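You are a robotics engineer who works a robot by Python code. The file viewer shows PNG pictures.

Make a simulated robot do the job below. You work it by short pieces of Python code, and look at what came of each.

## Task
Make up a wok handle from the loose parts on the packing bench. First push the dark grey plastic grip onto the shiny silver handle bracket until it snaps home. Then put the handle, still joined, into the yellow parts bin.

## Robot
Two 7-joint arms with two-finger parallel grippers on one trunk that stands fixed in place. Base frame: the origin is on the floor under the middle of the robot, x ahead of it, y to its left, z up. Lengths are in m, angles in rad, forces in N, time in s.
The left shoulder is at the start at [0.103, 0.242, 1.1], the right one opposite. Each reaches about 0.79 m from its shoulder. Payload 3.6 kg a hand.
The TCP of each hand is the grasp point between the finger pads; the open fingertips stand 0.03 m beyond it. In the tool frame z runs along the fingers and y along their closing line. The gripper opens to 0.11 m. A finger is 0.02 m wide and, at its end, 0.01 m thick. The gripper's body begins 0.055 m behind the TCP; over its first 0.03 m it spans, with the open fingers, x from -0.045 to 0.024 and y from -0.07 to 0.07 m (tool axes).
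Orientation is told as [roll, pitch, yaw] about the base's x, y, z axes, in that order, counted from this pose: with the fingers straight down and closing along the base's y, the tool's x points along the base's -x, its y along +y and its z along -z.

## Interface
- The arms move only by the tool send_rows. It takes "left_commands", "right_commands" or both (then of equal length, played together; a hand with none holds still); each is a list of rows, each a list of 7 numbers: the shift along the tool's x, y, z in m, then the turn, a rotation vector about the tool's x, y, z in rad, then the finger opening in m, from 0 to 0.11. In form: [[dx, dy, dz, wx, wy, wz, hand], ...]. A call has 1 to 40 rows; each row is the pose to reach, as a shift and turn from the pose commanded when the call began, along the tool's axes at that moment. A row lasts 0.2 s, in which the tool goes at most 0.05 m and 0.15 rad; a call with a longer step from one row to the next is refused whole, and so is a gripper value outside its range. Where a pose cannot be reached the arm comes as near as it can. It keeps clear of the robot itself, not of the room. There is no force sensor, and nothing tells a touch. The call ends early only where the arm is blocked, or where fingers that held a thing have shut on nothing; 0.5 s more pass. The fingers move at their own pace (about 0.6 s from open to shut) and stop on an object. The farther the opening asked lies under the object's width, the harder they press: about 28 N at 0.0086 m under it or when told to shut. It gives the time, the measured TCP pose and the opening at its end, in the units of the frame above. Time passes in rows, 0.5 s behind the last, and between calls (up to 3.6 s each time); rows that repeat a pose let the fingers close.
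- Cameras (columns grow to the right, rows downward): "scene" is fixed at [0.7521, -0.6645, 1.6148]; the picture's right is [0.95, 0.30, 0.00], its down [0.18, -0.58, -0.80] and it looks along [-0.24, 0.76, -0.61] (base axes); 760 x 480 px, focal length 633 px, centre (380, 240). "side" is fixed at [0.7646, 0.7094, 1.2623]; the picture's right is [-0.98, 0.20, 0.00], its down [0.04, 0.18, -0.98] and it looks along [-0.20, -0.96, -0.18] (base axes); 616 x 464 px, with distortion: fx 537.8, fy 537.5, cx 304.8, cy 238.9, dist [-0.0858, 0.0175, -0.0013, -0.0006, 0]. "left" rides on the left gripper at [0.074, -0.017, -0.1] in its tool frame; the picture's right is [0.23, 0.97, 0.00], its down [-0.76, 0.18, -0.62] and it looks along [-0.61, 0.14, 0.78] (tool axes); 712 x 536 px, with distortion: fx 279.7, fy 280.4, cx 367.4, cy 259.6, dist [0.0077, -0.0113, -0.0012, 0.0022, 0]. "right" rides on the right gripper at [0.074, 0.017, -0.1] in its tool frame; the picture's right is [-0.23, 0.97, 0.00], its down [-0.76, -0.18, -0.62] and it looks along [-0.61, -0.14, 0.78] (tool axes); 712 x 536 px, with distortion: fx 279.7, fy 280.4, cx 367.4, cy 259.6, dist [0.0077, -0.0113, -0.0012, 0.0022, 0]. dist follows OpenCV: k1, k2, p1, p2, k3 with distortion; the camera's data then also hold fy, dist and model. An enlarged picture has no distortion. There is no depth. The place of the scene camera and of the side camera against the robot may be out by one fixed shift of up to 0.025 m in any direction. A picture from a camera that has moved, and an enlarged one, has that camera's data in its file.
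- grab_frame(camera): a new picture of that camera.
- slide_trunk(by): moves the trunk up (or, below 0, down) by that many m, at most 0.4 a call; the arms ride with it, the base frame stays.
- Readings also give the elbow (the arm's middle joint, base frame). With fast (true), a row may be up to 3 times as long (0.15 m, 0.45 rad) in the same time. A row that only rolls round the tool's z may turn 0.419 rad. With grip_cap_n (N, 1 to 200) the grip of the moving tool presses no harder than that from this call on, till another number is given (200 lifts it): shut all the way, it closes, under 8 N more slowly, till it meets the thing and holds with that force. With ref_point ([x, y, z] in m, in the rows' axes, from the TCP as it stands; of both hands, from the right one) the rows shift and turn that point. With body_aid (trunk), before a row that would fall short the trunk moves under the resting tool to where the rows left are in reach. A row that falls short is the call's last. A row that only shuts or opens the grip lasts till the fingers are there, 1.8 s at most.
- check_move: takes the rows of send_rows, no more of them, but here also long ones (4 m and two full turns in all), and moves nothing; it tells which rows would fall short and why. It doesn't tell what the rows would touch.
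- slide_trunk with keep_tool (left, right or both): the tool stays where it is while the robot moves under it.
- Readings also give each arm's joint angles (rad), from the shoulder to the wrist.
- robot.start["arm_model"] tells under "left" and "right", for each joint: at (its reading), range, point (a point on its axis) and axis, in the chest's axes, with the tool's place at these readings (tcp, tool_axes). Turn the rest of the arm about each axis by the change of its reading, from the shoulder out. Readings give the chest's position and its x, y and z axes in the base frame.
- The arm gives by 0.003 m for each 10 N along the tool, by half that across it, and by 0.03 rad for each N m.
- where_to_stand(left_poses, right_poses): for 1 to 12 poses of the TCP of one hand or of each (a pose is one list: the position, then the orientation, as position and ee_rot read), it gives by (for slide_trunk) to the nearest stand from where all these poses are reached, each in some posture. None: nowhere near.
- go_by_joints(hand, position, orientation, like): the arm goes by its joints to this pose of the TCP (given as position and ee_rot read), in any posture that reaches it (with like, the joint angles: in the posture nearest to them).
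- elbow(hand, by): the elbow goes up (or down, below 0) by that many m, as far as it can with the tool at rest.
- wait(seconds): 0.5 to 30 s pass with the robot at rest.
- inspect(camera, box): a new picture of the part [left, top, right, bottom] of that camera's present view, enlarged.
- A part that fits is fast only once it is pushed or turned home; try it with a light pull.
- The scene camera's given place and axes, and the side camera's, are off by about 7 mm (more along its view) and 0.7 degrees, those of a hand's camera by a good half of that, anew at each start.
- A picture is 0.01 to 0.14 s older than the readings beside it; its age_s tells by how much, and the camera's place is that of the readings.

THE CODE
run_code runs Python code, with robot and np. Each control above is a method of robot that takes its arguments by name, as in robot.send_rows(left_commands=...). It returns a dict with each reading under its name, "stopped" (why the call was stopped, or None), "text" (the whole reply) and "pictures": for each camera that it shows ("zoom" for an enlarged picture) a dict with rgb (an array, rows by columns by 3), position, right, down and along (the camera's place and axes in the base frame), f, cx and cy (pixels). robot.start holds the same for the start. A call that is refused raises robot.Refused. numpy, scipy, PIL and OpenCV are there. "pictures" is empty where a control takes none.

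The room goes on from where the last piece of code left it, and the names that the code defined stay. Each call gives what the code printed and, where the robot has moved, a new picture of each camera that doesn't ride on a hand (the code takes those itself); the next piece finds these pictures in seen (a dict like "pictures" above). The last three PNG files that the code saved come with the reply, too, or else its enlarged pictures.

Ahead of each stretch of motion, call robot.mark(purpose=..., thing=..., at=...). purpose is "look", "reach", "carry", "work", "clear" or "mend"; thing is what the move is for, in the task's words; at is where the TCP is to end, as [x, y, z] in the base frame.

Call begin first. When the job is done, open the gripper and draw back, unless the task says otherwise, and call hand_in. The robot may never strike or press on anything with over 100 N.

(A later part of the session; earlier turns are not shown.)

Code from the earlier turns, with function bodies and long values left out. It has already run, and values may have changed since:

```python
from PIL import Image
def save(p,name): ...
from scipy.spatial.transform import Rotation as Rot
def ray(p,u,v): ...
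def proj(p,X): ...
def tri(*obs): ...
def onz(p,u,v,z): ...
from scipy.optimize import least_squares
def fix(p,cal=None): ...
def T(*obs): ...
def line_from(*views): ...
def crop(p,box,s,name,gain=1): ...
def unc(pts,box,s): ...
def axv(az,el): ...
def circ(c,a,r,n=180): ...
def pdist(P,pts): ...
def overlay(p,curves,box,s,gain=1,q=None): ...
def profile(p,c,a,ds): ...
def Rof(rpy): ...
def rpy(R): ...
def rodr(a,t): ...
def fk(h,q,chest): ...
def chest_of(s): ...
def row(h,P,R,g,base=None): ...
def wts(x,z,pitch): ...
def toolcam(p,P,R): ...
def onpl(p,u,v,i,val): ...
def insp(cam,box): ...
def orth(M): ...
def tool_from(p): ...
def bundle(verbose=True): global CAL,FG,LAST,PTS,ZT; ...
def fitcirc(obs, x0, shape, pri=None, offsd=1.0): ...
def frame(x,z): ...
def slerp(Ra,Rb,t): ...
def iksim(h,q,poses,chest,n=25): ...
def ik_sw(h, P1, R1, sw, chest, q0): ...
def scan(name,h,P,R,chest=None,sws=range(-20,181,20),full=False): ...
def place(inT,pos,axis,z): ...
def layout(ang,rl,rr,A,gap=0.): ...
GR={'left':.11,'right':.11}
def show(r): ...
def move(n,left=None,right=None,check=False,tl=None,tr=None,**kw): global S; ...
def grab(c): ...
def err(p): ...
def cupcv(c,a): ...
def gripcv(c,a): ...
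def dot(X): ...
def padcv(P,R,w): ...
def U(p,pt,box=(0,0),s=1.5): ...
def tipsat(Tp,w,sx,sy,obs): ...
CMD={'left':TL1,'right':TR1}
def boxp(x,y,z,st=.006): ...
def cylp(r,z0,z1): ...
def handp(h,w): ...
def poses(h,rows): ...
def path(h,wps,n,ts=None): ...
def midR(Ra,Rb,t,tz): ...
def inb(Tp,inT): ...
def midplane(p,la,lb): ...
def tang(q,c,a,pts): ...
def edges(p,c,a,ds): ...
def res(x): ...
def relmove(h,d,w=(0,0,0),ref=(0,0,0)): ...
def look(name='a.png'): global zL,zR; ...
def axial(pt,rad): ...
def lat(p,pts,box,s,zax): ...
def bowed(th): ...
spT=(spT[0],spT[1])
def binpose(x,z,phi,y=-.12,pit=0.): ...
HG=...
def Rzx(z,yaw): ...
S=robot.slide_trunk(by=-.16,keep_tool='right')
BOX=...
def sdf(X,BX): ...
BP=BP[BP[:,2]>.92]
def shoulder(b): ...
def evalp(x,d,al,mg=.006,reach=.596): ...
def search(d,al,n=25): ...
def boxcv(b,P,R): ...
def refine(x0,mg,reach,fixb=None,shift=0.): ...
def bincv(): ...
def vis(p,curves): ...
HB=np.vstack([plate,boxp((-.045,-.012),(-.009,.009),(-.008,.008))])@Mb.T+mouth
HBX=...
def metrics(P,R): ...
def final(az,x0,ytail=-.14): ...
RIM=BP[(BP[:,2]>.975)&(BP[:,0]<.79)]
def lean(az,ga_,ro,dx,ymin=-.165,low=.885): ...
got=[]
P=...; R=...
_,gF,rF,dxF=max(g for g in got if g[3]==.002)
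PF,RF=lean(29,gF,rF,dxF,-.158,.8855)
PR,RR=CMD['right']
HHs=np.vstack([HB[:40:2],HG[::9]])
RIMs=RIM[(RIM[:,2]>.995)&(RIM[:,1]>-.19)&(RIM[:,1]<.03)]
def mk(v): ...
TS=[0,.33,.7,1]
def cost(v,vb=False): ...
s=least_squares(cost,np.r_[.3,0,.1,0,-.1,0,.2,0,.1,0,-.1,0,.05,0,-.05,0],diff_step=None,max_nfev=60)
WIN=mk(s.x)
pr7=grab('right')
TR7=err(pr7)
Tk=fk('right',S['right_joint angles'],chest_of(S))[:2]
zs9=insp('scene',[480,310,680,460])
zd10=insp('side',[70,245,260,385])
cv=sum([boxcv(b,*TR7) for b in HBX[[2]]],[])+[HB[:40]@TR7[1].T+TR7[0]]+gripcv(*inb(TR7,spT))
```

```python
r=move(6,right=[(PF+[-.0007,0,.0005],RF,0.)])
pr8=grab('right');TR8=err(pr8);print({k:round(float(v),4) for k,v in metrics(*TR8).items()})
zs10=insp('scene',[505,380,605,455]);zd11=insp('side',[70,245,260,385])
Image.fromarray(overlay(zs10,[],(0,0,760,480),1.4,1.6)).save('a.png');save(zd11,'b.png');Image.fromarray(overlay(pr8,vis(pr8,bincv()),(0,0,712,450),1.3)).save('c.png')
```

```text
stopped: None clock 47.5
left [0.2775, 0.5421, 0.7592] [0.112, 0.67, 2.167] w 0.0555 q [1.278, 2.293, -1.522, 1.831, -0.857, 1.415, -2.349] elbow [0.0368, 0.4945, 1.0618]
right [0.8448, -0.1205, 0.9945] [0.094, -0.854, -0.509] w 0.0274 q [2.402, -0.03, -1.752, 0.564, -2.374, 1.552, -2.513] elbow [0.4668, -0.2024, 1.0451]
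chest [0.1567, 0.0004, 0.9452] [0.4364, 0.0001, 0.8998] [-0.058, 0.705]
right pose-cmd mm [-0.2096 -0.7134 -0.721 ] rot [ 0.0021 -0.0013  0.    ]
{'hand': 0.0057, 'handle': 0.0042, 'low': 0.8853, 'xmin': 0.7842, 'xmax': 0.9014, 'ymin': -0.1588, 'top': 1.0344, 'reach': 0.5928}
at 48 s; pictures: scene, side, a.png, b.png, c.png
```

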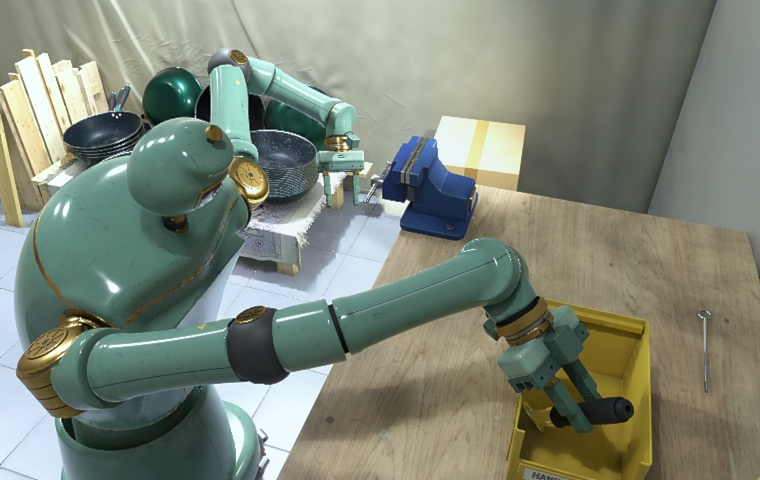

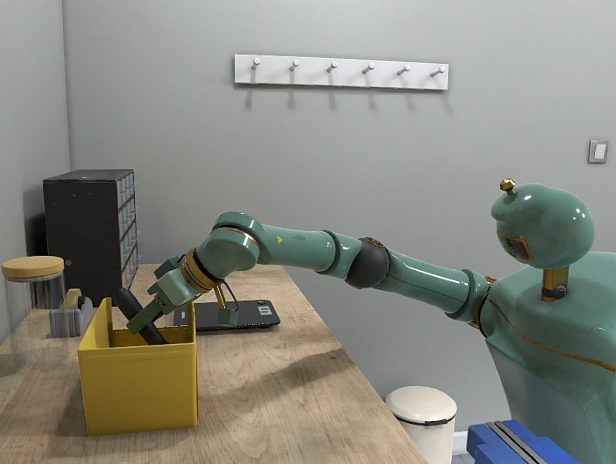

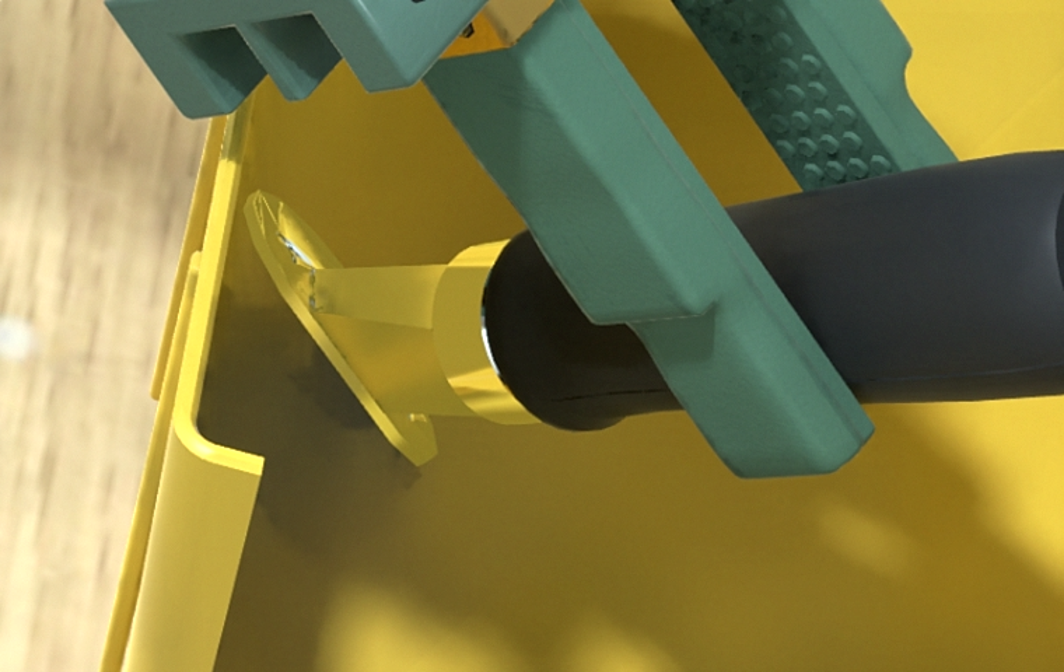

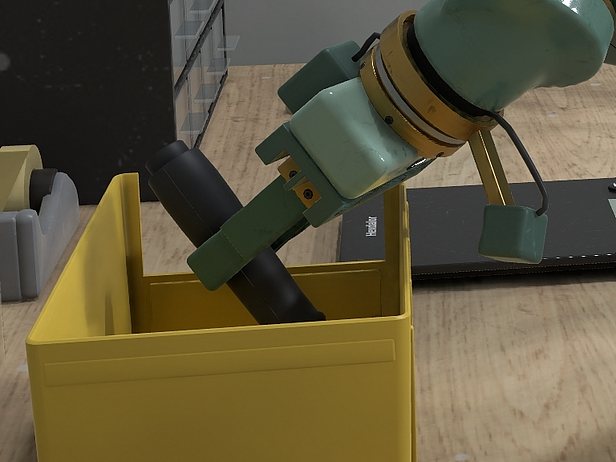

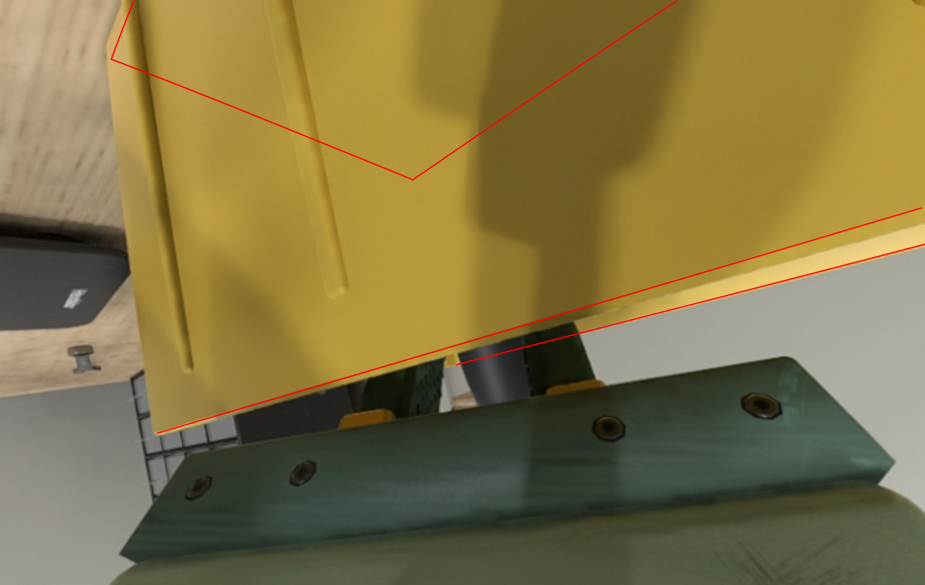

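```python
robot.mark(purpose='clear',thing='let go of the wok handle in the yellow parts bin',at=CMD['right'][0].tolist())
S=robot.send_rows(right_commands=[[0,0,0,0,0,0,g] for g in(.021,.0245,.028,.0315,.035,.04)]);GR['right']=.04;show(S)
zs11=insp('scene',[490,335,670,470]);zd12=insp('side',[70,245,260,385])
Image.fromarray(overlay(zs11,[],(0,0,760,480),1.4,1.5)).save('a.png');save(zd12,'b.png')
```

```text
stopped: None clock 49.1
left [0.2775, 0.5422, 0.759] [0.112, 0.67, 2.167] w 0.0555 q [1.278, 2.293, -1.522, 1.831, -0.857, 1.415, -2.349] elbow [0.0368, 0.4945, 1.0618]
right [0.8445, -0.1226, 0.9945] [0.087, -0.852, -0.504] w 0.0398 q [2.402, -0.037, -1.752, 0.553, -2.372, 1.552, -2.52] elbow [0.4652, -0.2025, 1.0449]
chest [0.1566, 0.0006, 0.9452] [0.4363, 0.0003, 0.8998] [-0.058, 0.705]
at 49 s; pictures: scene, side, a.png, b.png
```

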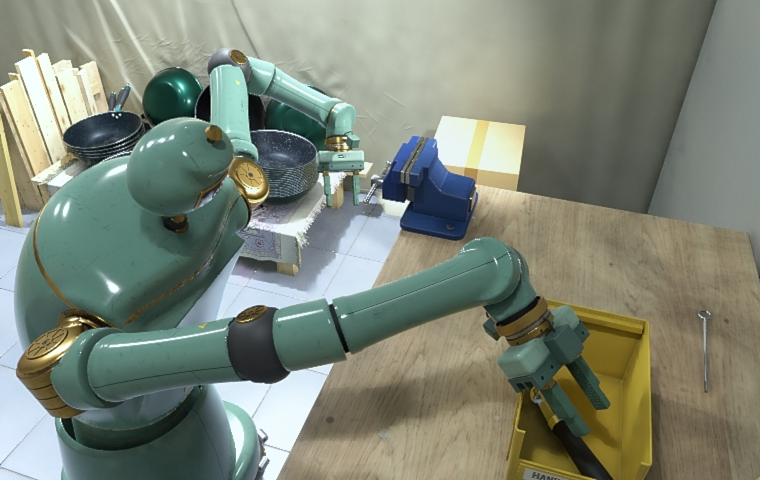

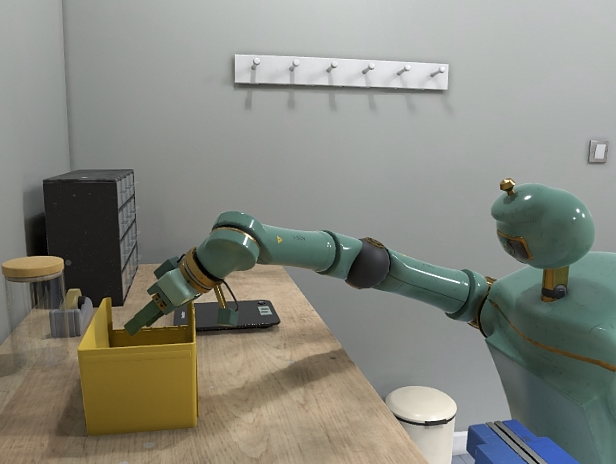

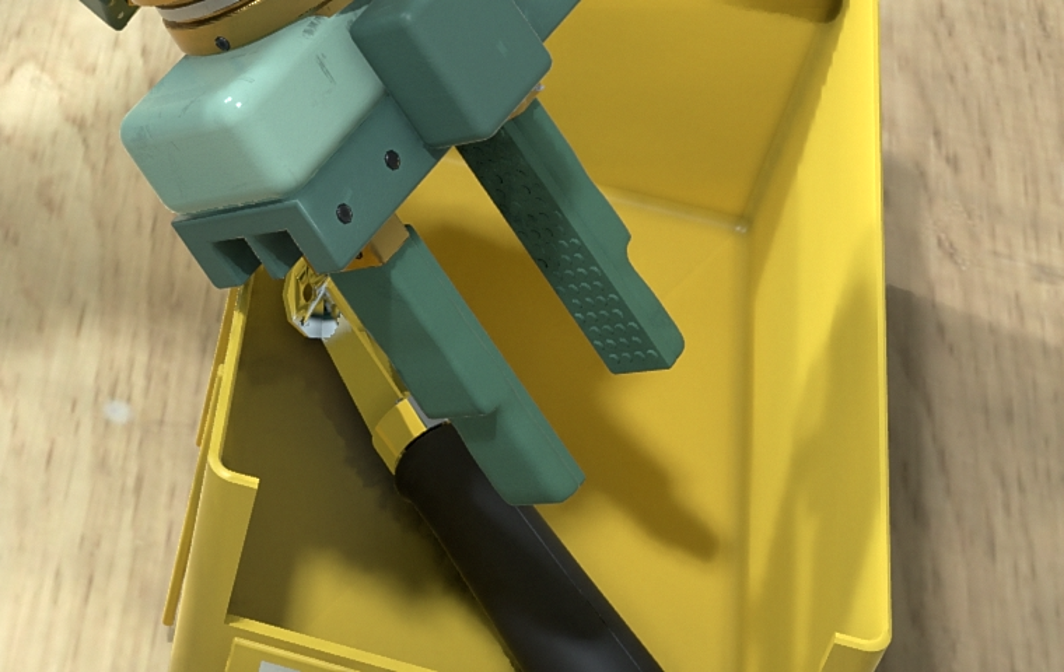

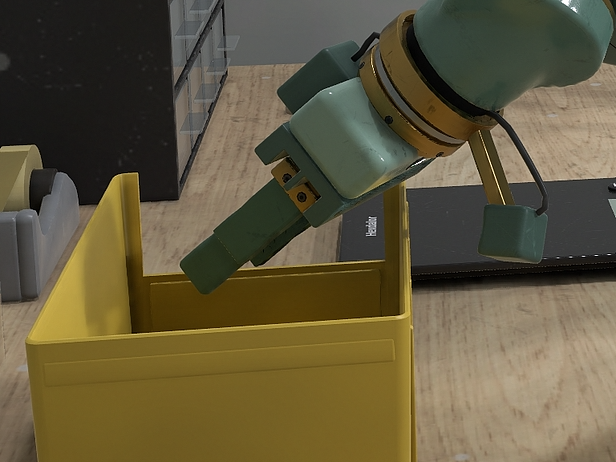

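```python
zs12=insp('scene',[520,385,600,445]);Image.fromarray(overlay(zs12,[],(130,40,630,440),2.2,1.7)).save('a.png')
PR,RR=CMD['right'];Rt=Rot.from_euler('y',-.2).as_matrix()@RR
wo=[(PR+[.002,0,.035],slerp(RR,Rt,.7),.04),(PR+[-.03,-.005,.095],Rt,.06),(PR+[-.16,-.04,.13],Rt,.08)]
for P,R in poses('right',path('right',wo,12)): print(P.round(3),sdf((BP-P)@R,HBX).min().round(3),np.linalg.norm(P-.19*R[:,2]-shoulder(0)).round(3))
move(12,right=wo,check=True)
for o in iksim('right',S['right_joint angles'],[w[:2] for w in wo],chest_of(S)): print('   ',np.round(o[0],2),o[1:])
```

```text
[ 0.846 -0.122  1.   ] 0.009 0.593
[ 0.848 -0.122  1.012] 0.016 0.59
[ 0.846 -0.122  1.032] 0.025 0.586
[ 0.838 -0.123  1.056] 0.042 0.582
[ 0.824 -0.126  1.081] 0.065 0.576
[ 0.806 -0.128  1.097] 0.072 0.566
[ 0.785 -0.131  1.109] 0.077 0.554
[ 0.763 -0.137  1.119] 0.086 0.539
[ 0.738 -0.145  1.125] 0.097 0.52
[ 0.711 -0.154  1.128] 0.108 0.497
[ 0.691 -0.16   1.127] 0.115 0.48
[ 0.684 -0.162  1.126] 0.117 0.474
CHECK every row is in reach {'right_commands': (np.float64(0.029), np.float64(0.061))}
    [ 2.45  0.01 -1.76  0.67 -2.44  1.49 -2.38] (array([ 0.4612, -0.217 ,  1.0604]), np.float64(0.0), np.float64(1.49))
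    [ 2.57  0.1  -1.76  0.85 -2.46  1.58 -2.35] (array([ 0.4437, -0.2434,  1.0969]), np.float64(0.0), np.float64(1.5))
    [ 2.85  0.43 -1.79  1.53 -2.45  1.86 -2.23] (array([ 0.3795, -0.3444,  1.15  ]), np.float64(0.0001), np.float64(1.59))
at 49 s; pictures: scene, side, a.png
```

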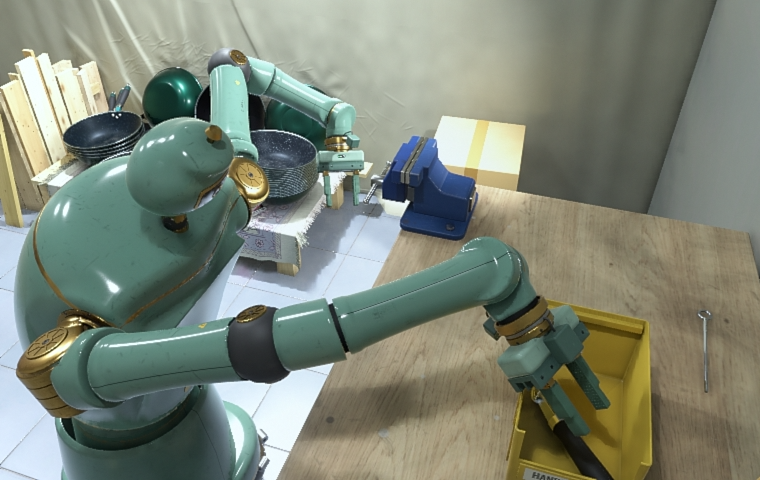

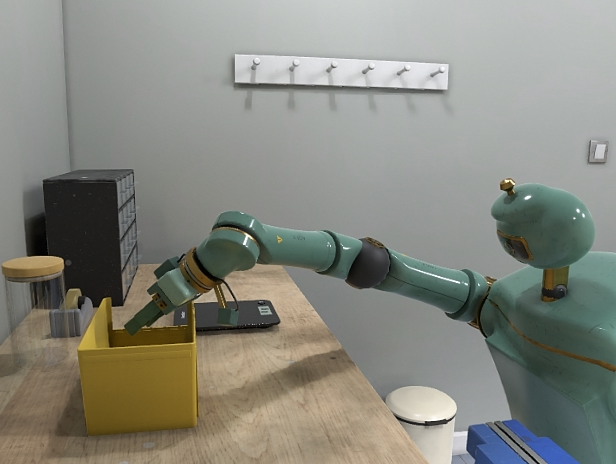

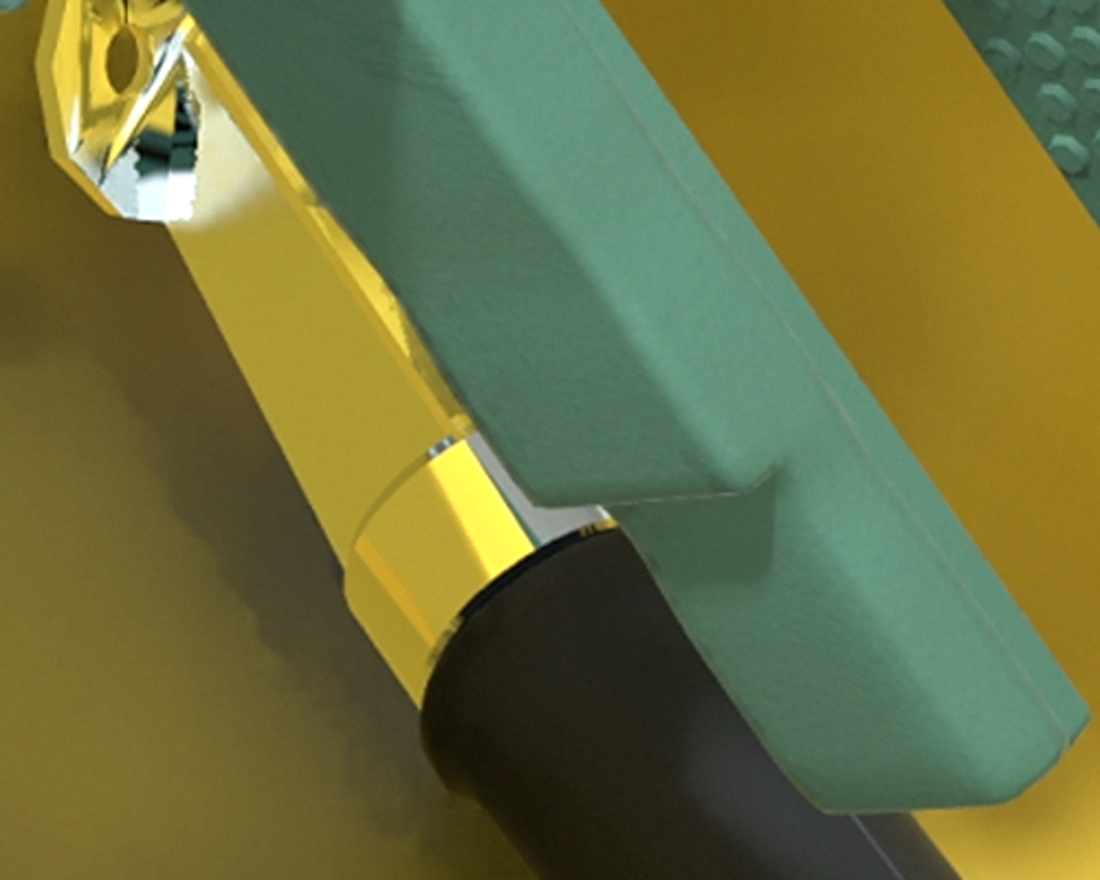

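```python
wo[2]=(PR+[-.14,-.03,.125],Rt,.08)
robot.mark(purpose='clear',thing='draw back from the yellow parts bin',at=wo[2][0].tolist())
r=move(12,right=wo)
zs13=insp('scene',[490,360,650,480]);zs14=insp('scene',[515,378,605,445]);zs15=insp('scene',[470,285,690,480])
Image.fromarray(overlay(zs13,[],(80,0,680,480),1.8,1.5)).save('a.png');Image.fromarray(overlay(zs14,[],(100,0,600,480),2.2,1.7)).save('b.png');Image.fromarray(overlay(zs15,bincv(),(150,0,620,480),1.5)).save('c.png')
```

```text
stopped: None clock 52.2
left [0.2775, 0.5422, 0.7591] [0.112, 0.67, 2.167] w 0.0555 q [1.278, 2.292, -1.522, 1.831, -0.857, 1.414, -2.347] elbow [0.0368, 0.4945, 1.0618]
right [0.7056, -0.1525, 1.1194] [0.284, -1.022, -0.663] w 0.0776 q [2.794, 0.386, -1.77, 1.456, -2.478, 1.838, -2.231] elbow [0.3933, -0.3332, 1.1407]
chest [0.157, -0.0, 0.945] [0.4356, 0.0002, 0.9002] [-0.058, 0.705]
at 52 s; pictures: scene, side, a.png, b.png, c.png
```

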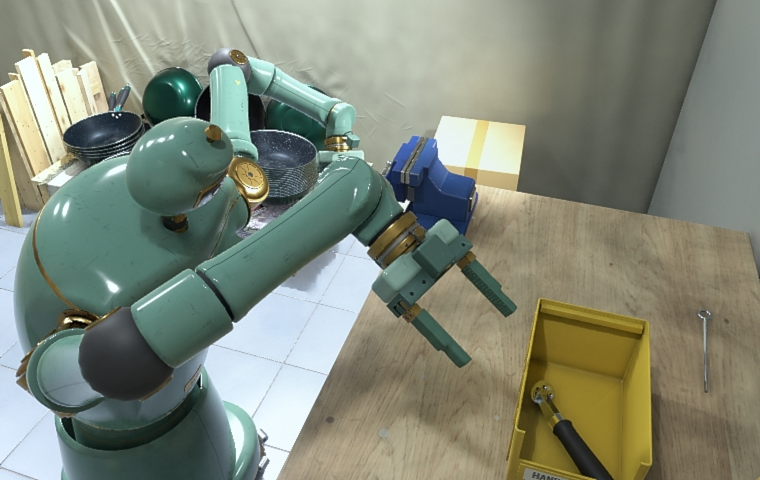

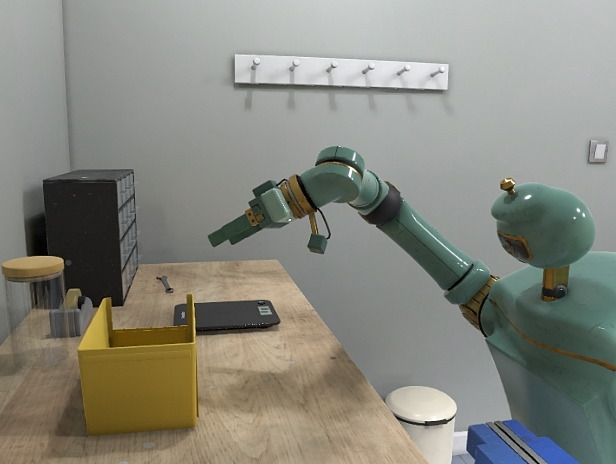

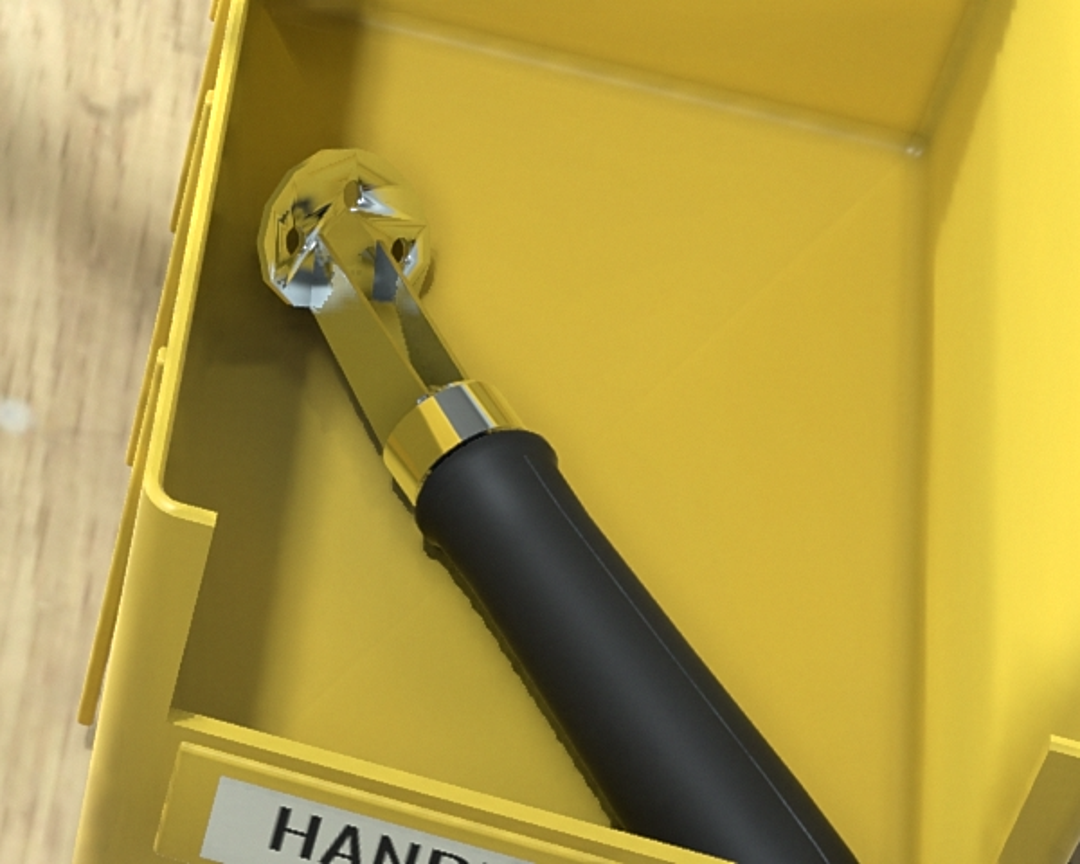

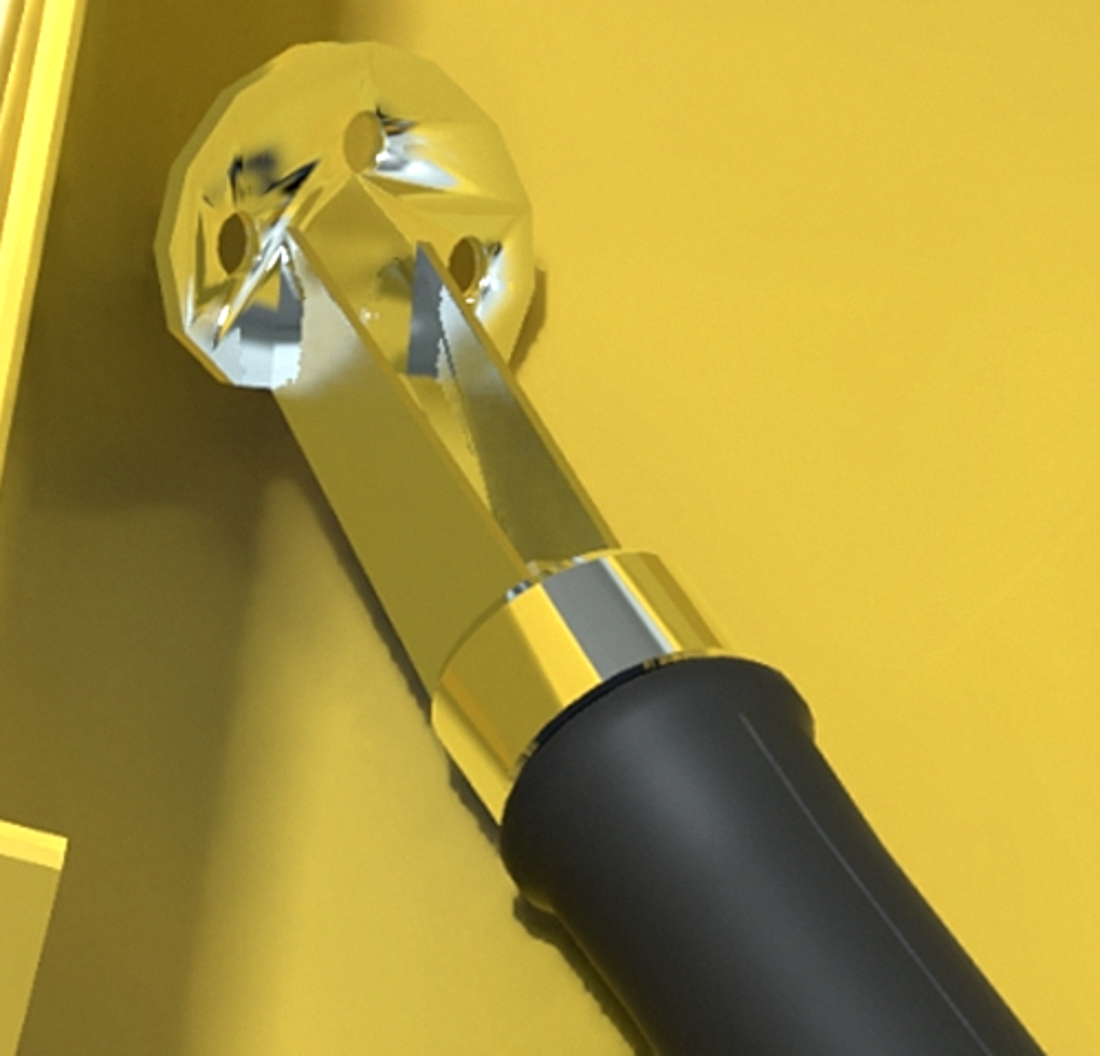

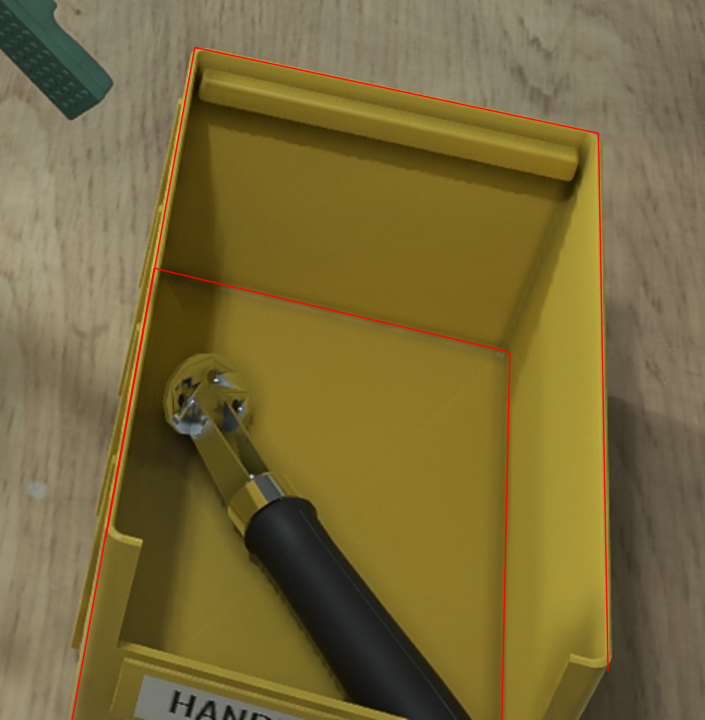

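```python
q=fix(zs14);Bx=(100,0)
col=unc([(503,822),(520,772),(560,722),(610,686),(660,666),(720,657),(775,668)],Bx,2.2)
sil=unc([(556,918),(816,745),(664,1055),(930,905)],Bx,2.2)
bk=unc([(432,705),(445,665),(508,602),(545,577),(612,554),(655,553)],Bx,2.2);fr=unc([(515,762),(563,708),(605,680),(668,653),(728,649)],Bx,2.2)
def res(x):
    c=np.array([x[0],x[1],.8977]);a=axv(x[2],-.006);t_=tang(q,c,a,sil)
    return np.r_[pdist(proj(q,circ(c-.0118*a,a,.0136)),col),(t_[0]-t_[1])*5000,(t_[2]-t_[3])*5000,pdist(proj(q,circ(c+(x[3]-.00007)*a,a,.01288)),bk),pdist(proj(q,circ(c+(x[3]-.01066)*a,a,.01288)),fr)]
c0=onz(q,*unc([(560,660)],Bx,2.2)[0],.8977)
s=least_squares(res,[c0[0],c0[1],2.2,0],x_scale=[.001,.001,.02,.001]);c=np.array([s.x[0],s.x[1],.8977]);a=axv(s.x[2],-.006)
print('extra gap mm',s.x[3]*1000,'rms px',s.fun.std(),'tail',c-.1276*a,'plate end',c+.05*a)
Image.fromarray(overlay(zs14,[circ(c-.0118*a,a,.0136),circ(c,a,.01288),circ(c-.01066*a,a,.01288),np.array([c+.05*a,c-.06*a])],(200,180,520,460),3.2,1.7)).save('a.png')
save(insp('side',[0,150,330,464]),'b.png')
```

```text
extra gap mm 0.1939729571505549 rms px 1.15317069914575 tail [ 0.9098 -0.1813  0.8985] plate end [ 0.7996 -0.0421  0.8974]
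at 52 s; pictures: a.png, b.png
```

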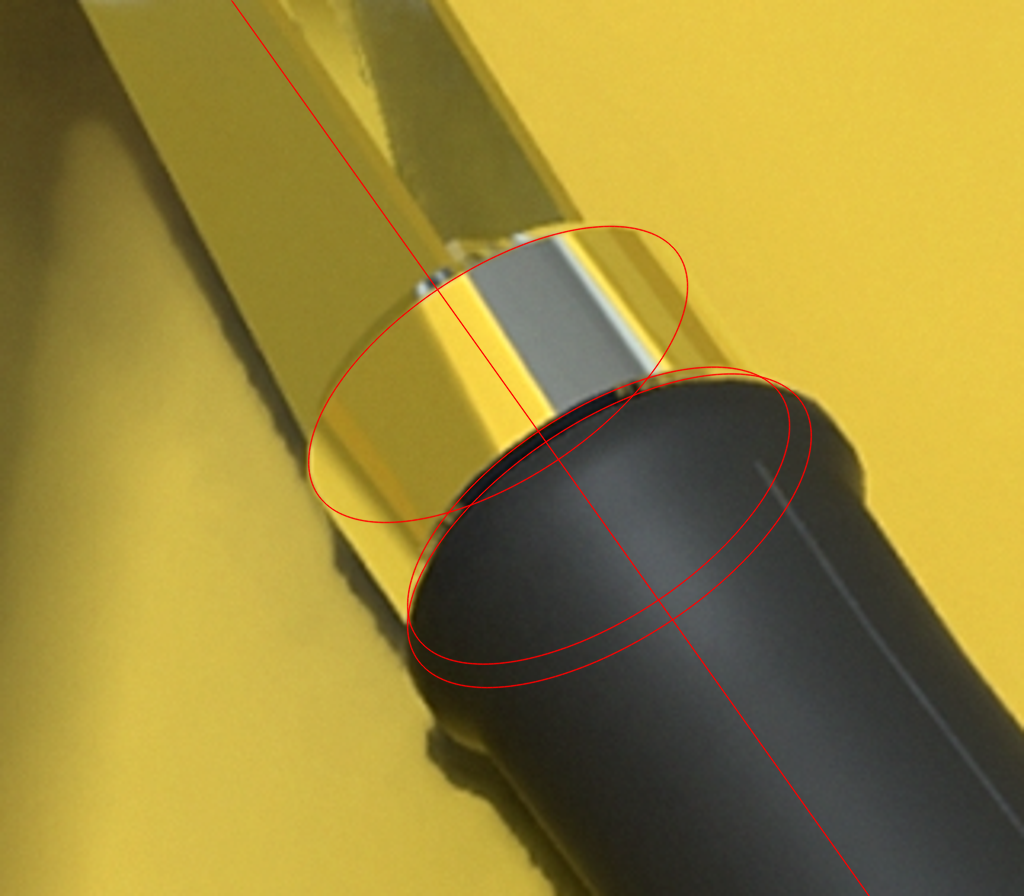

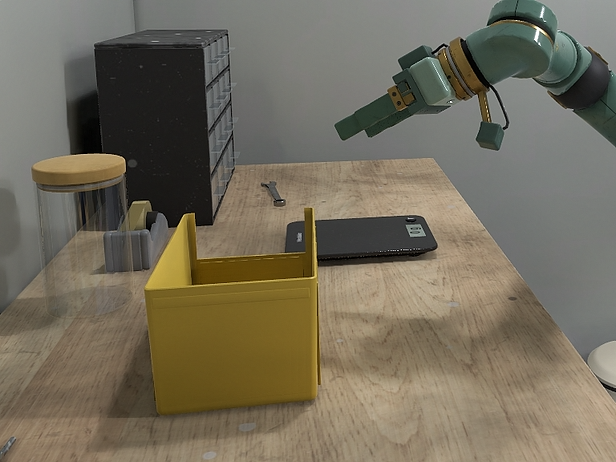

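Request:
hand_in()

```text
Handed in.
```

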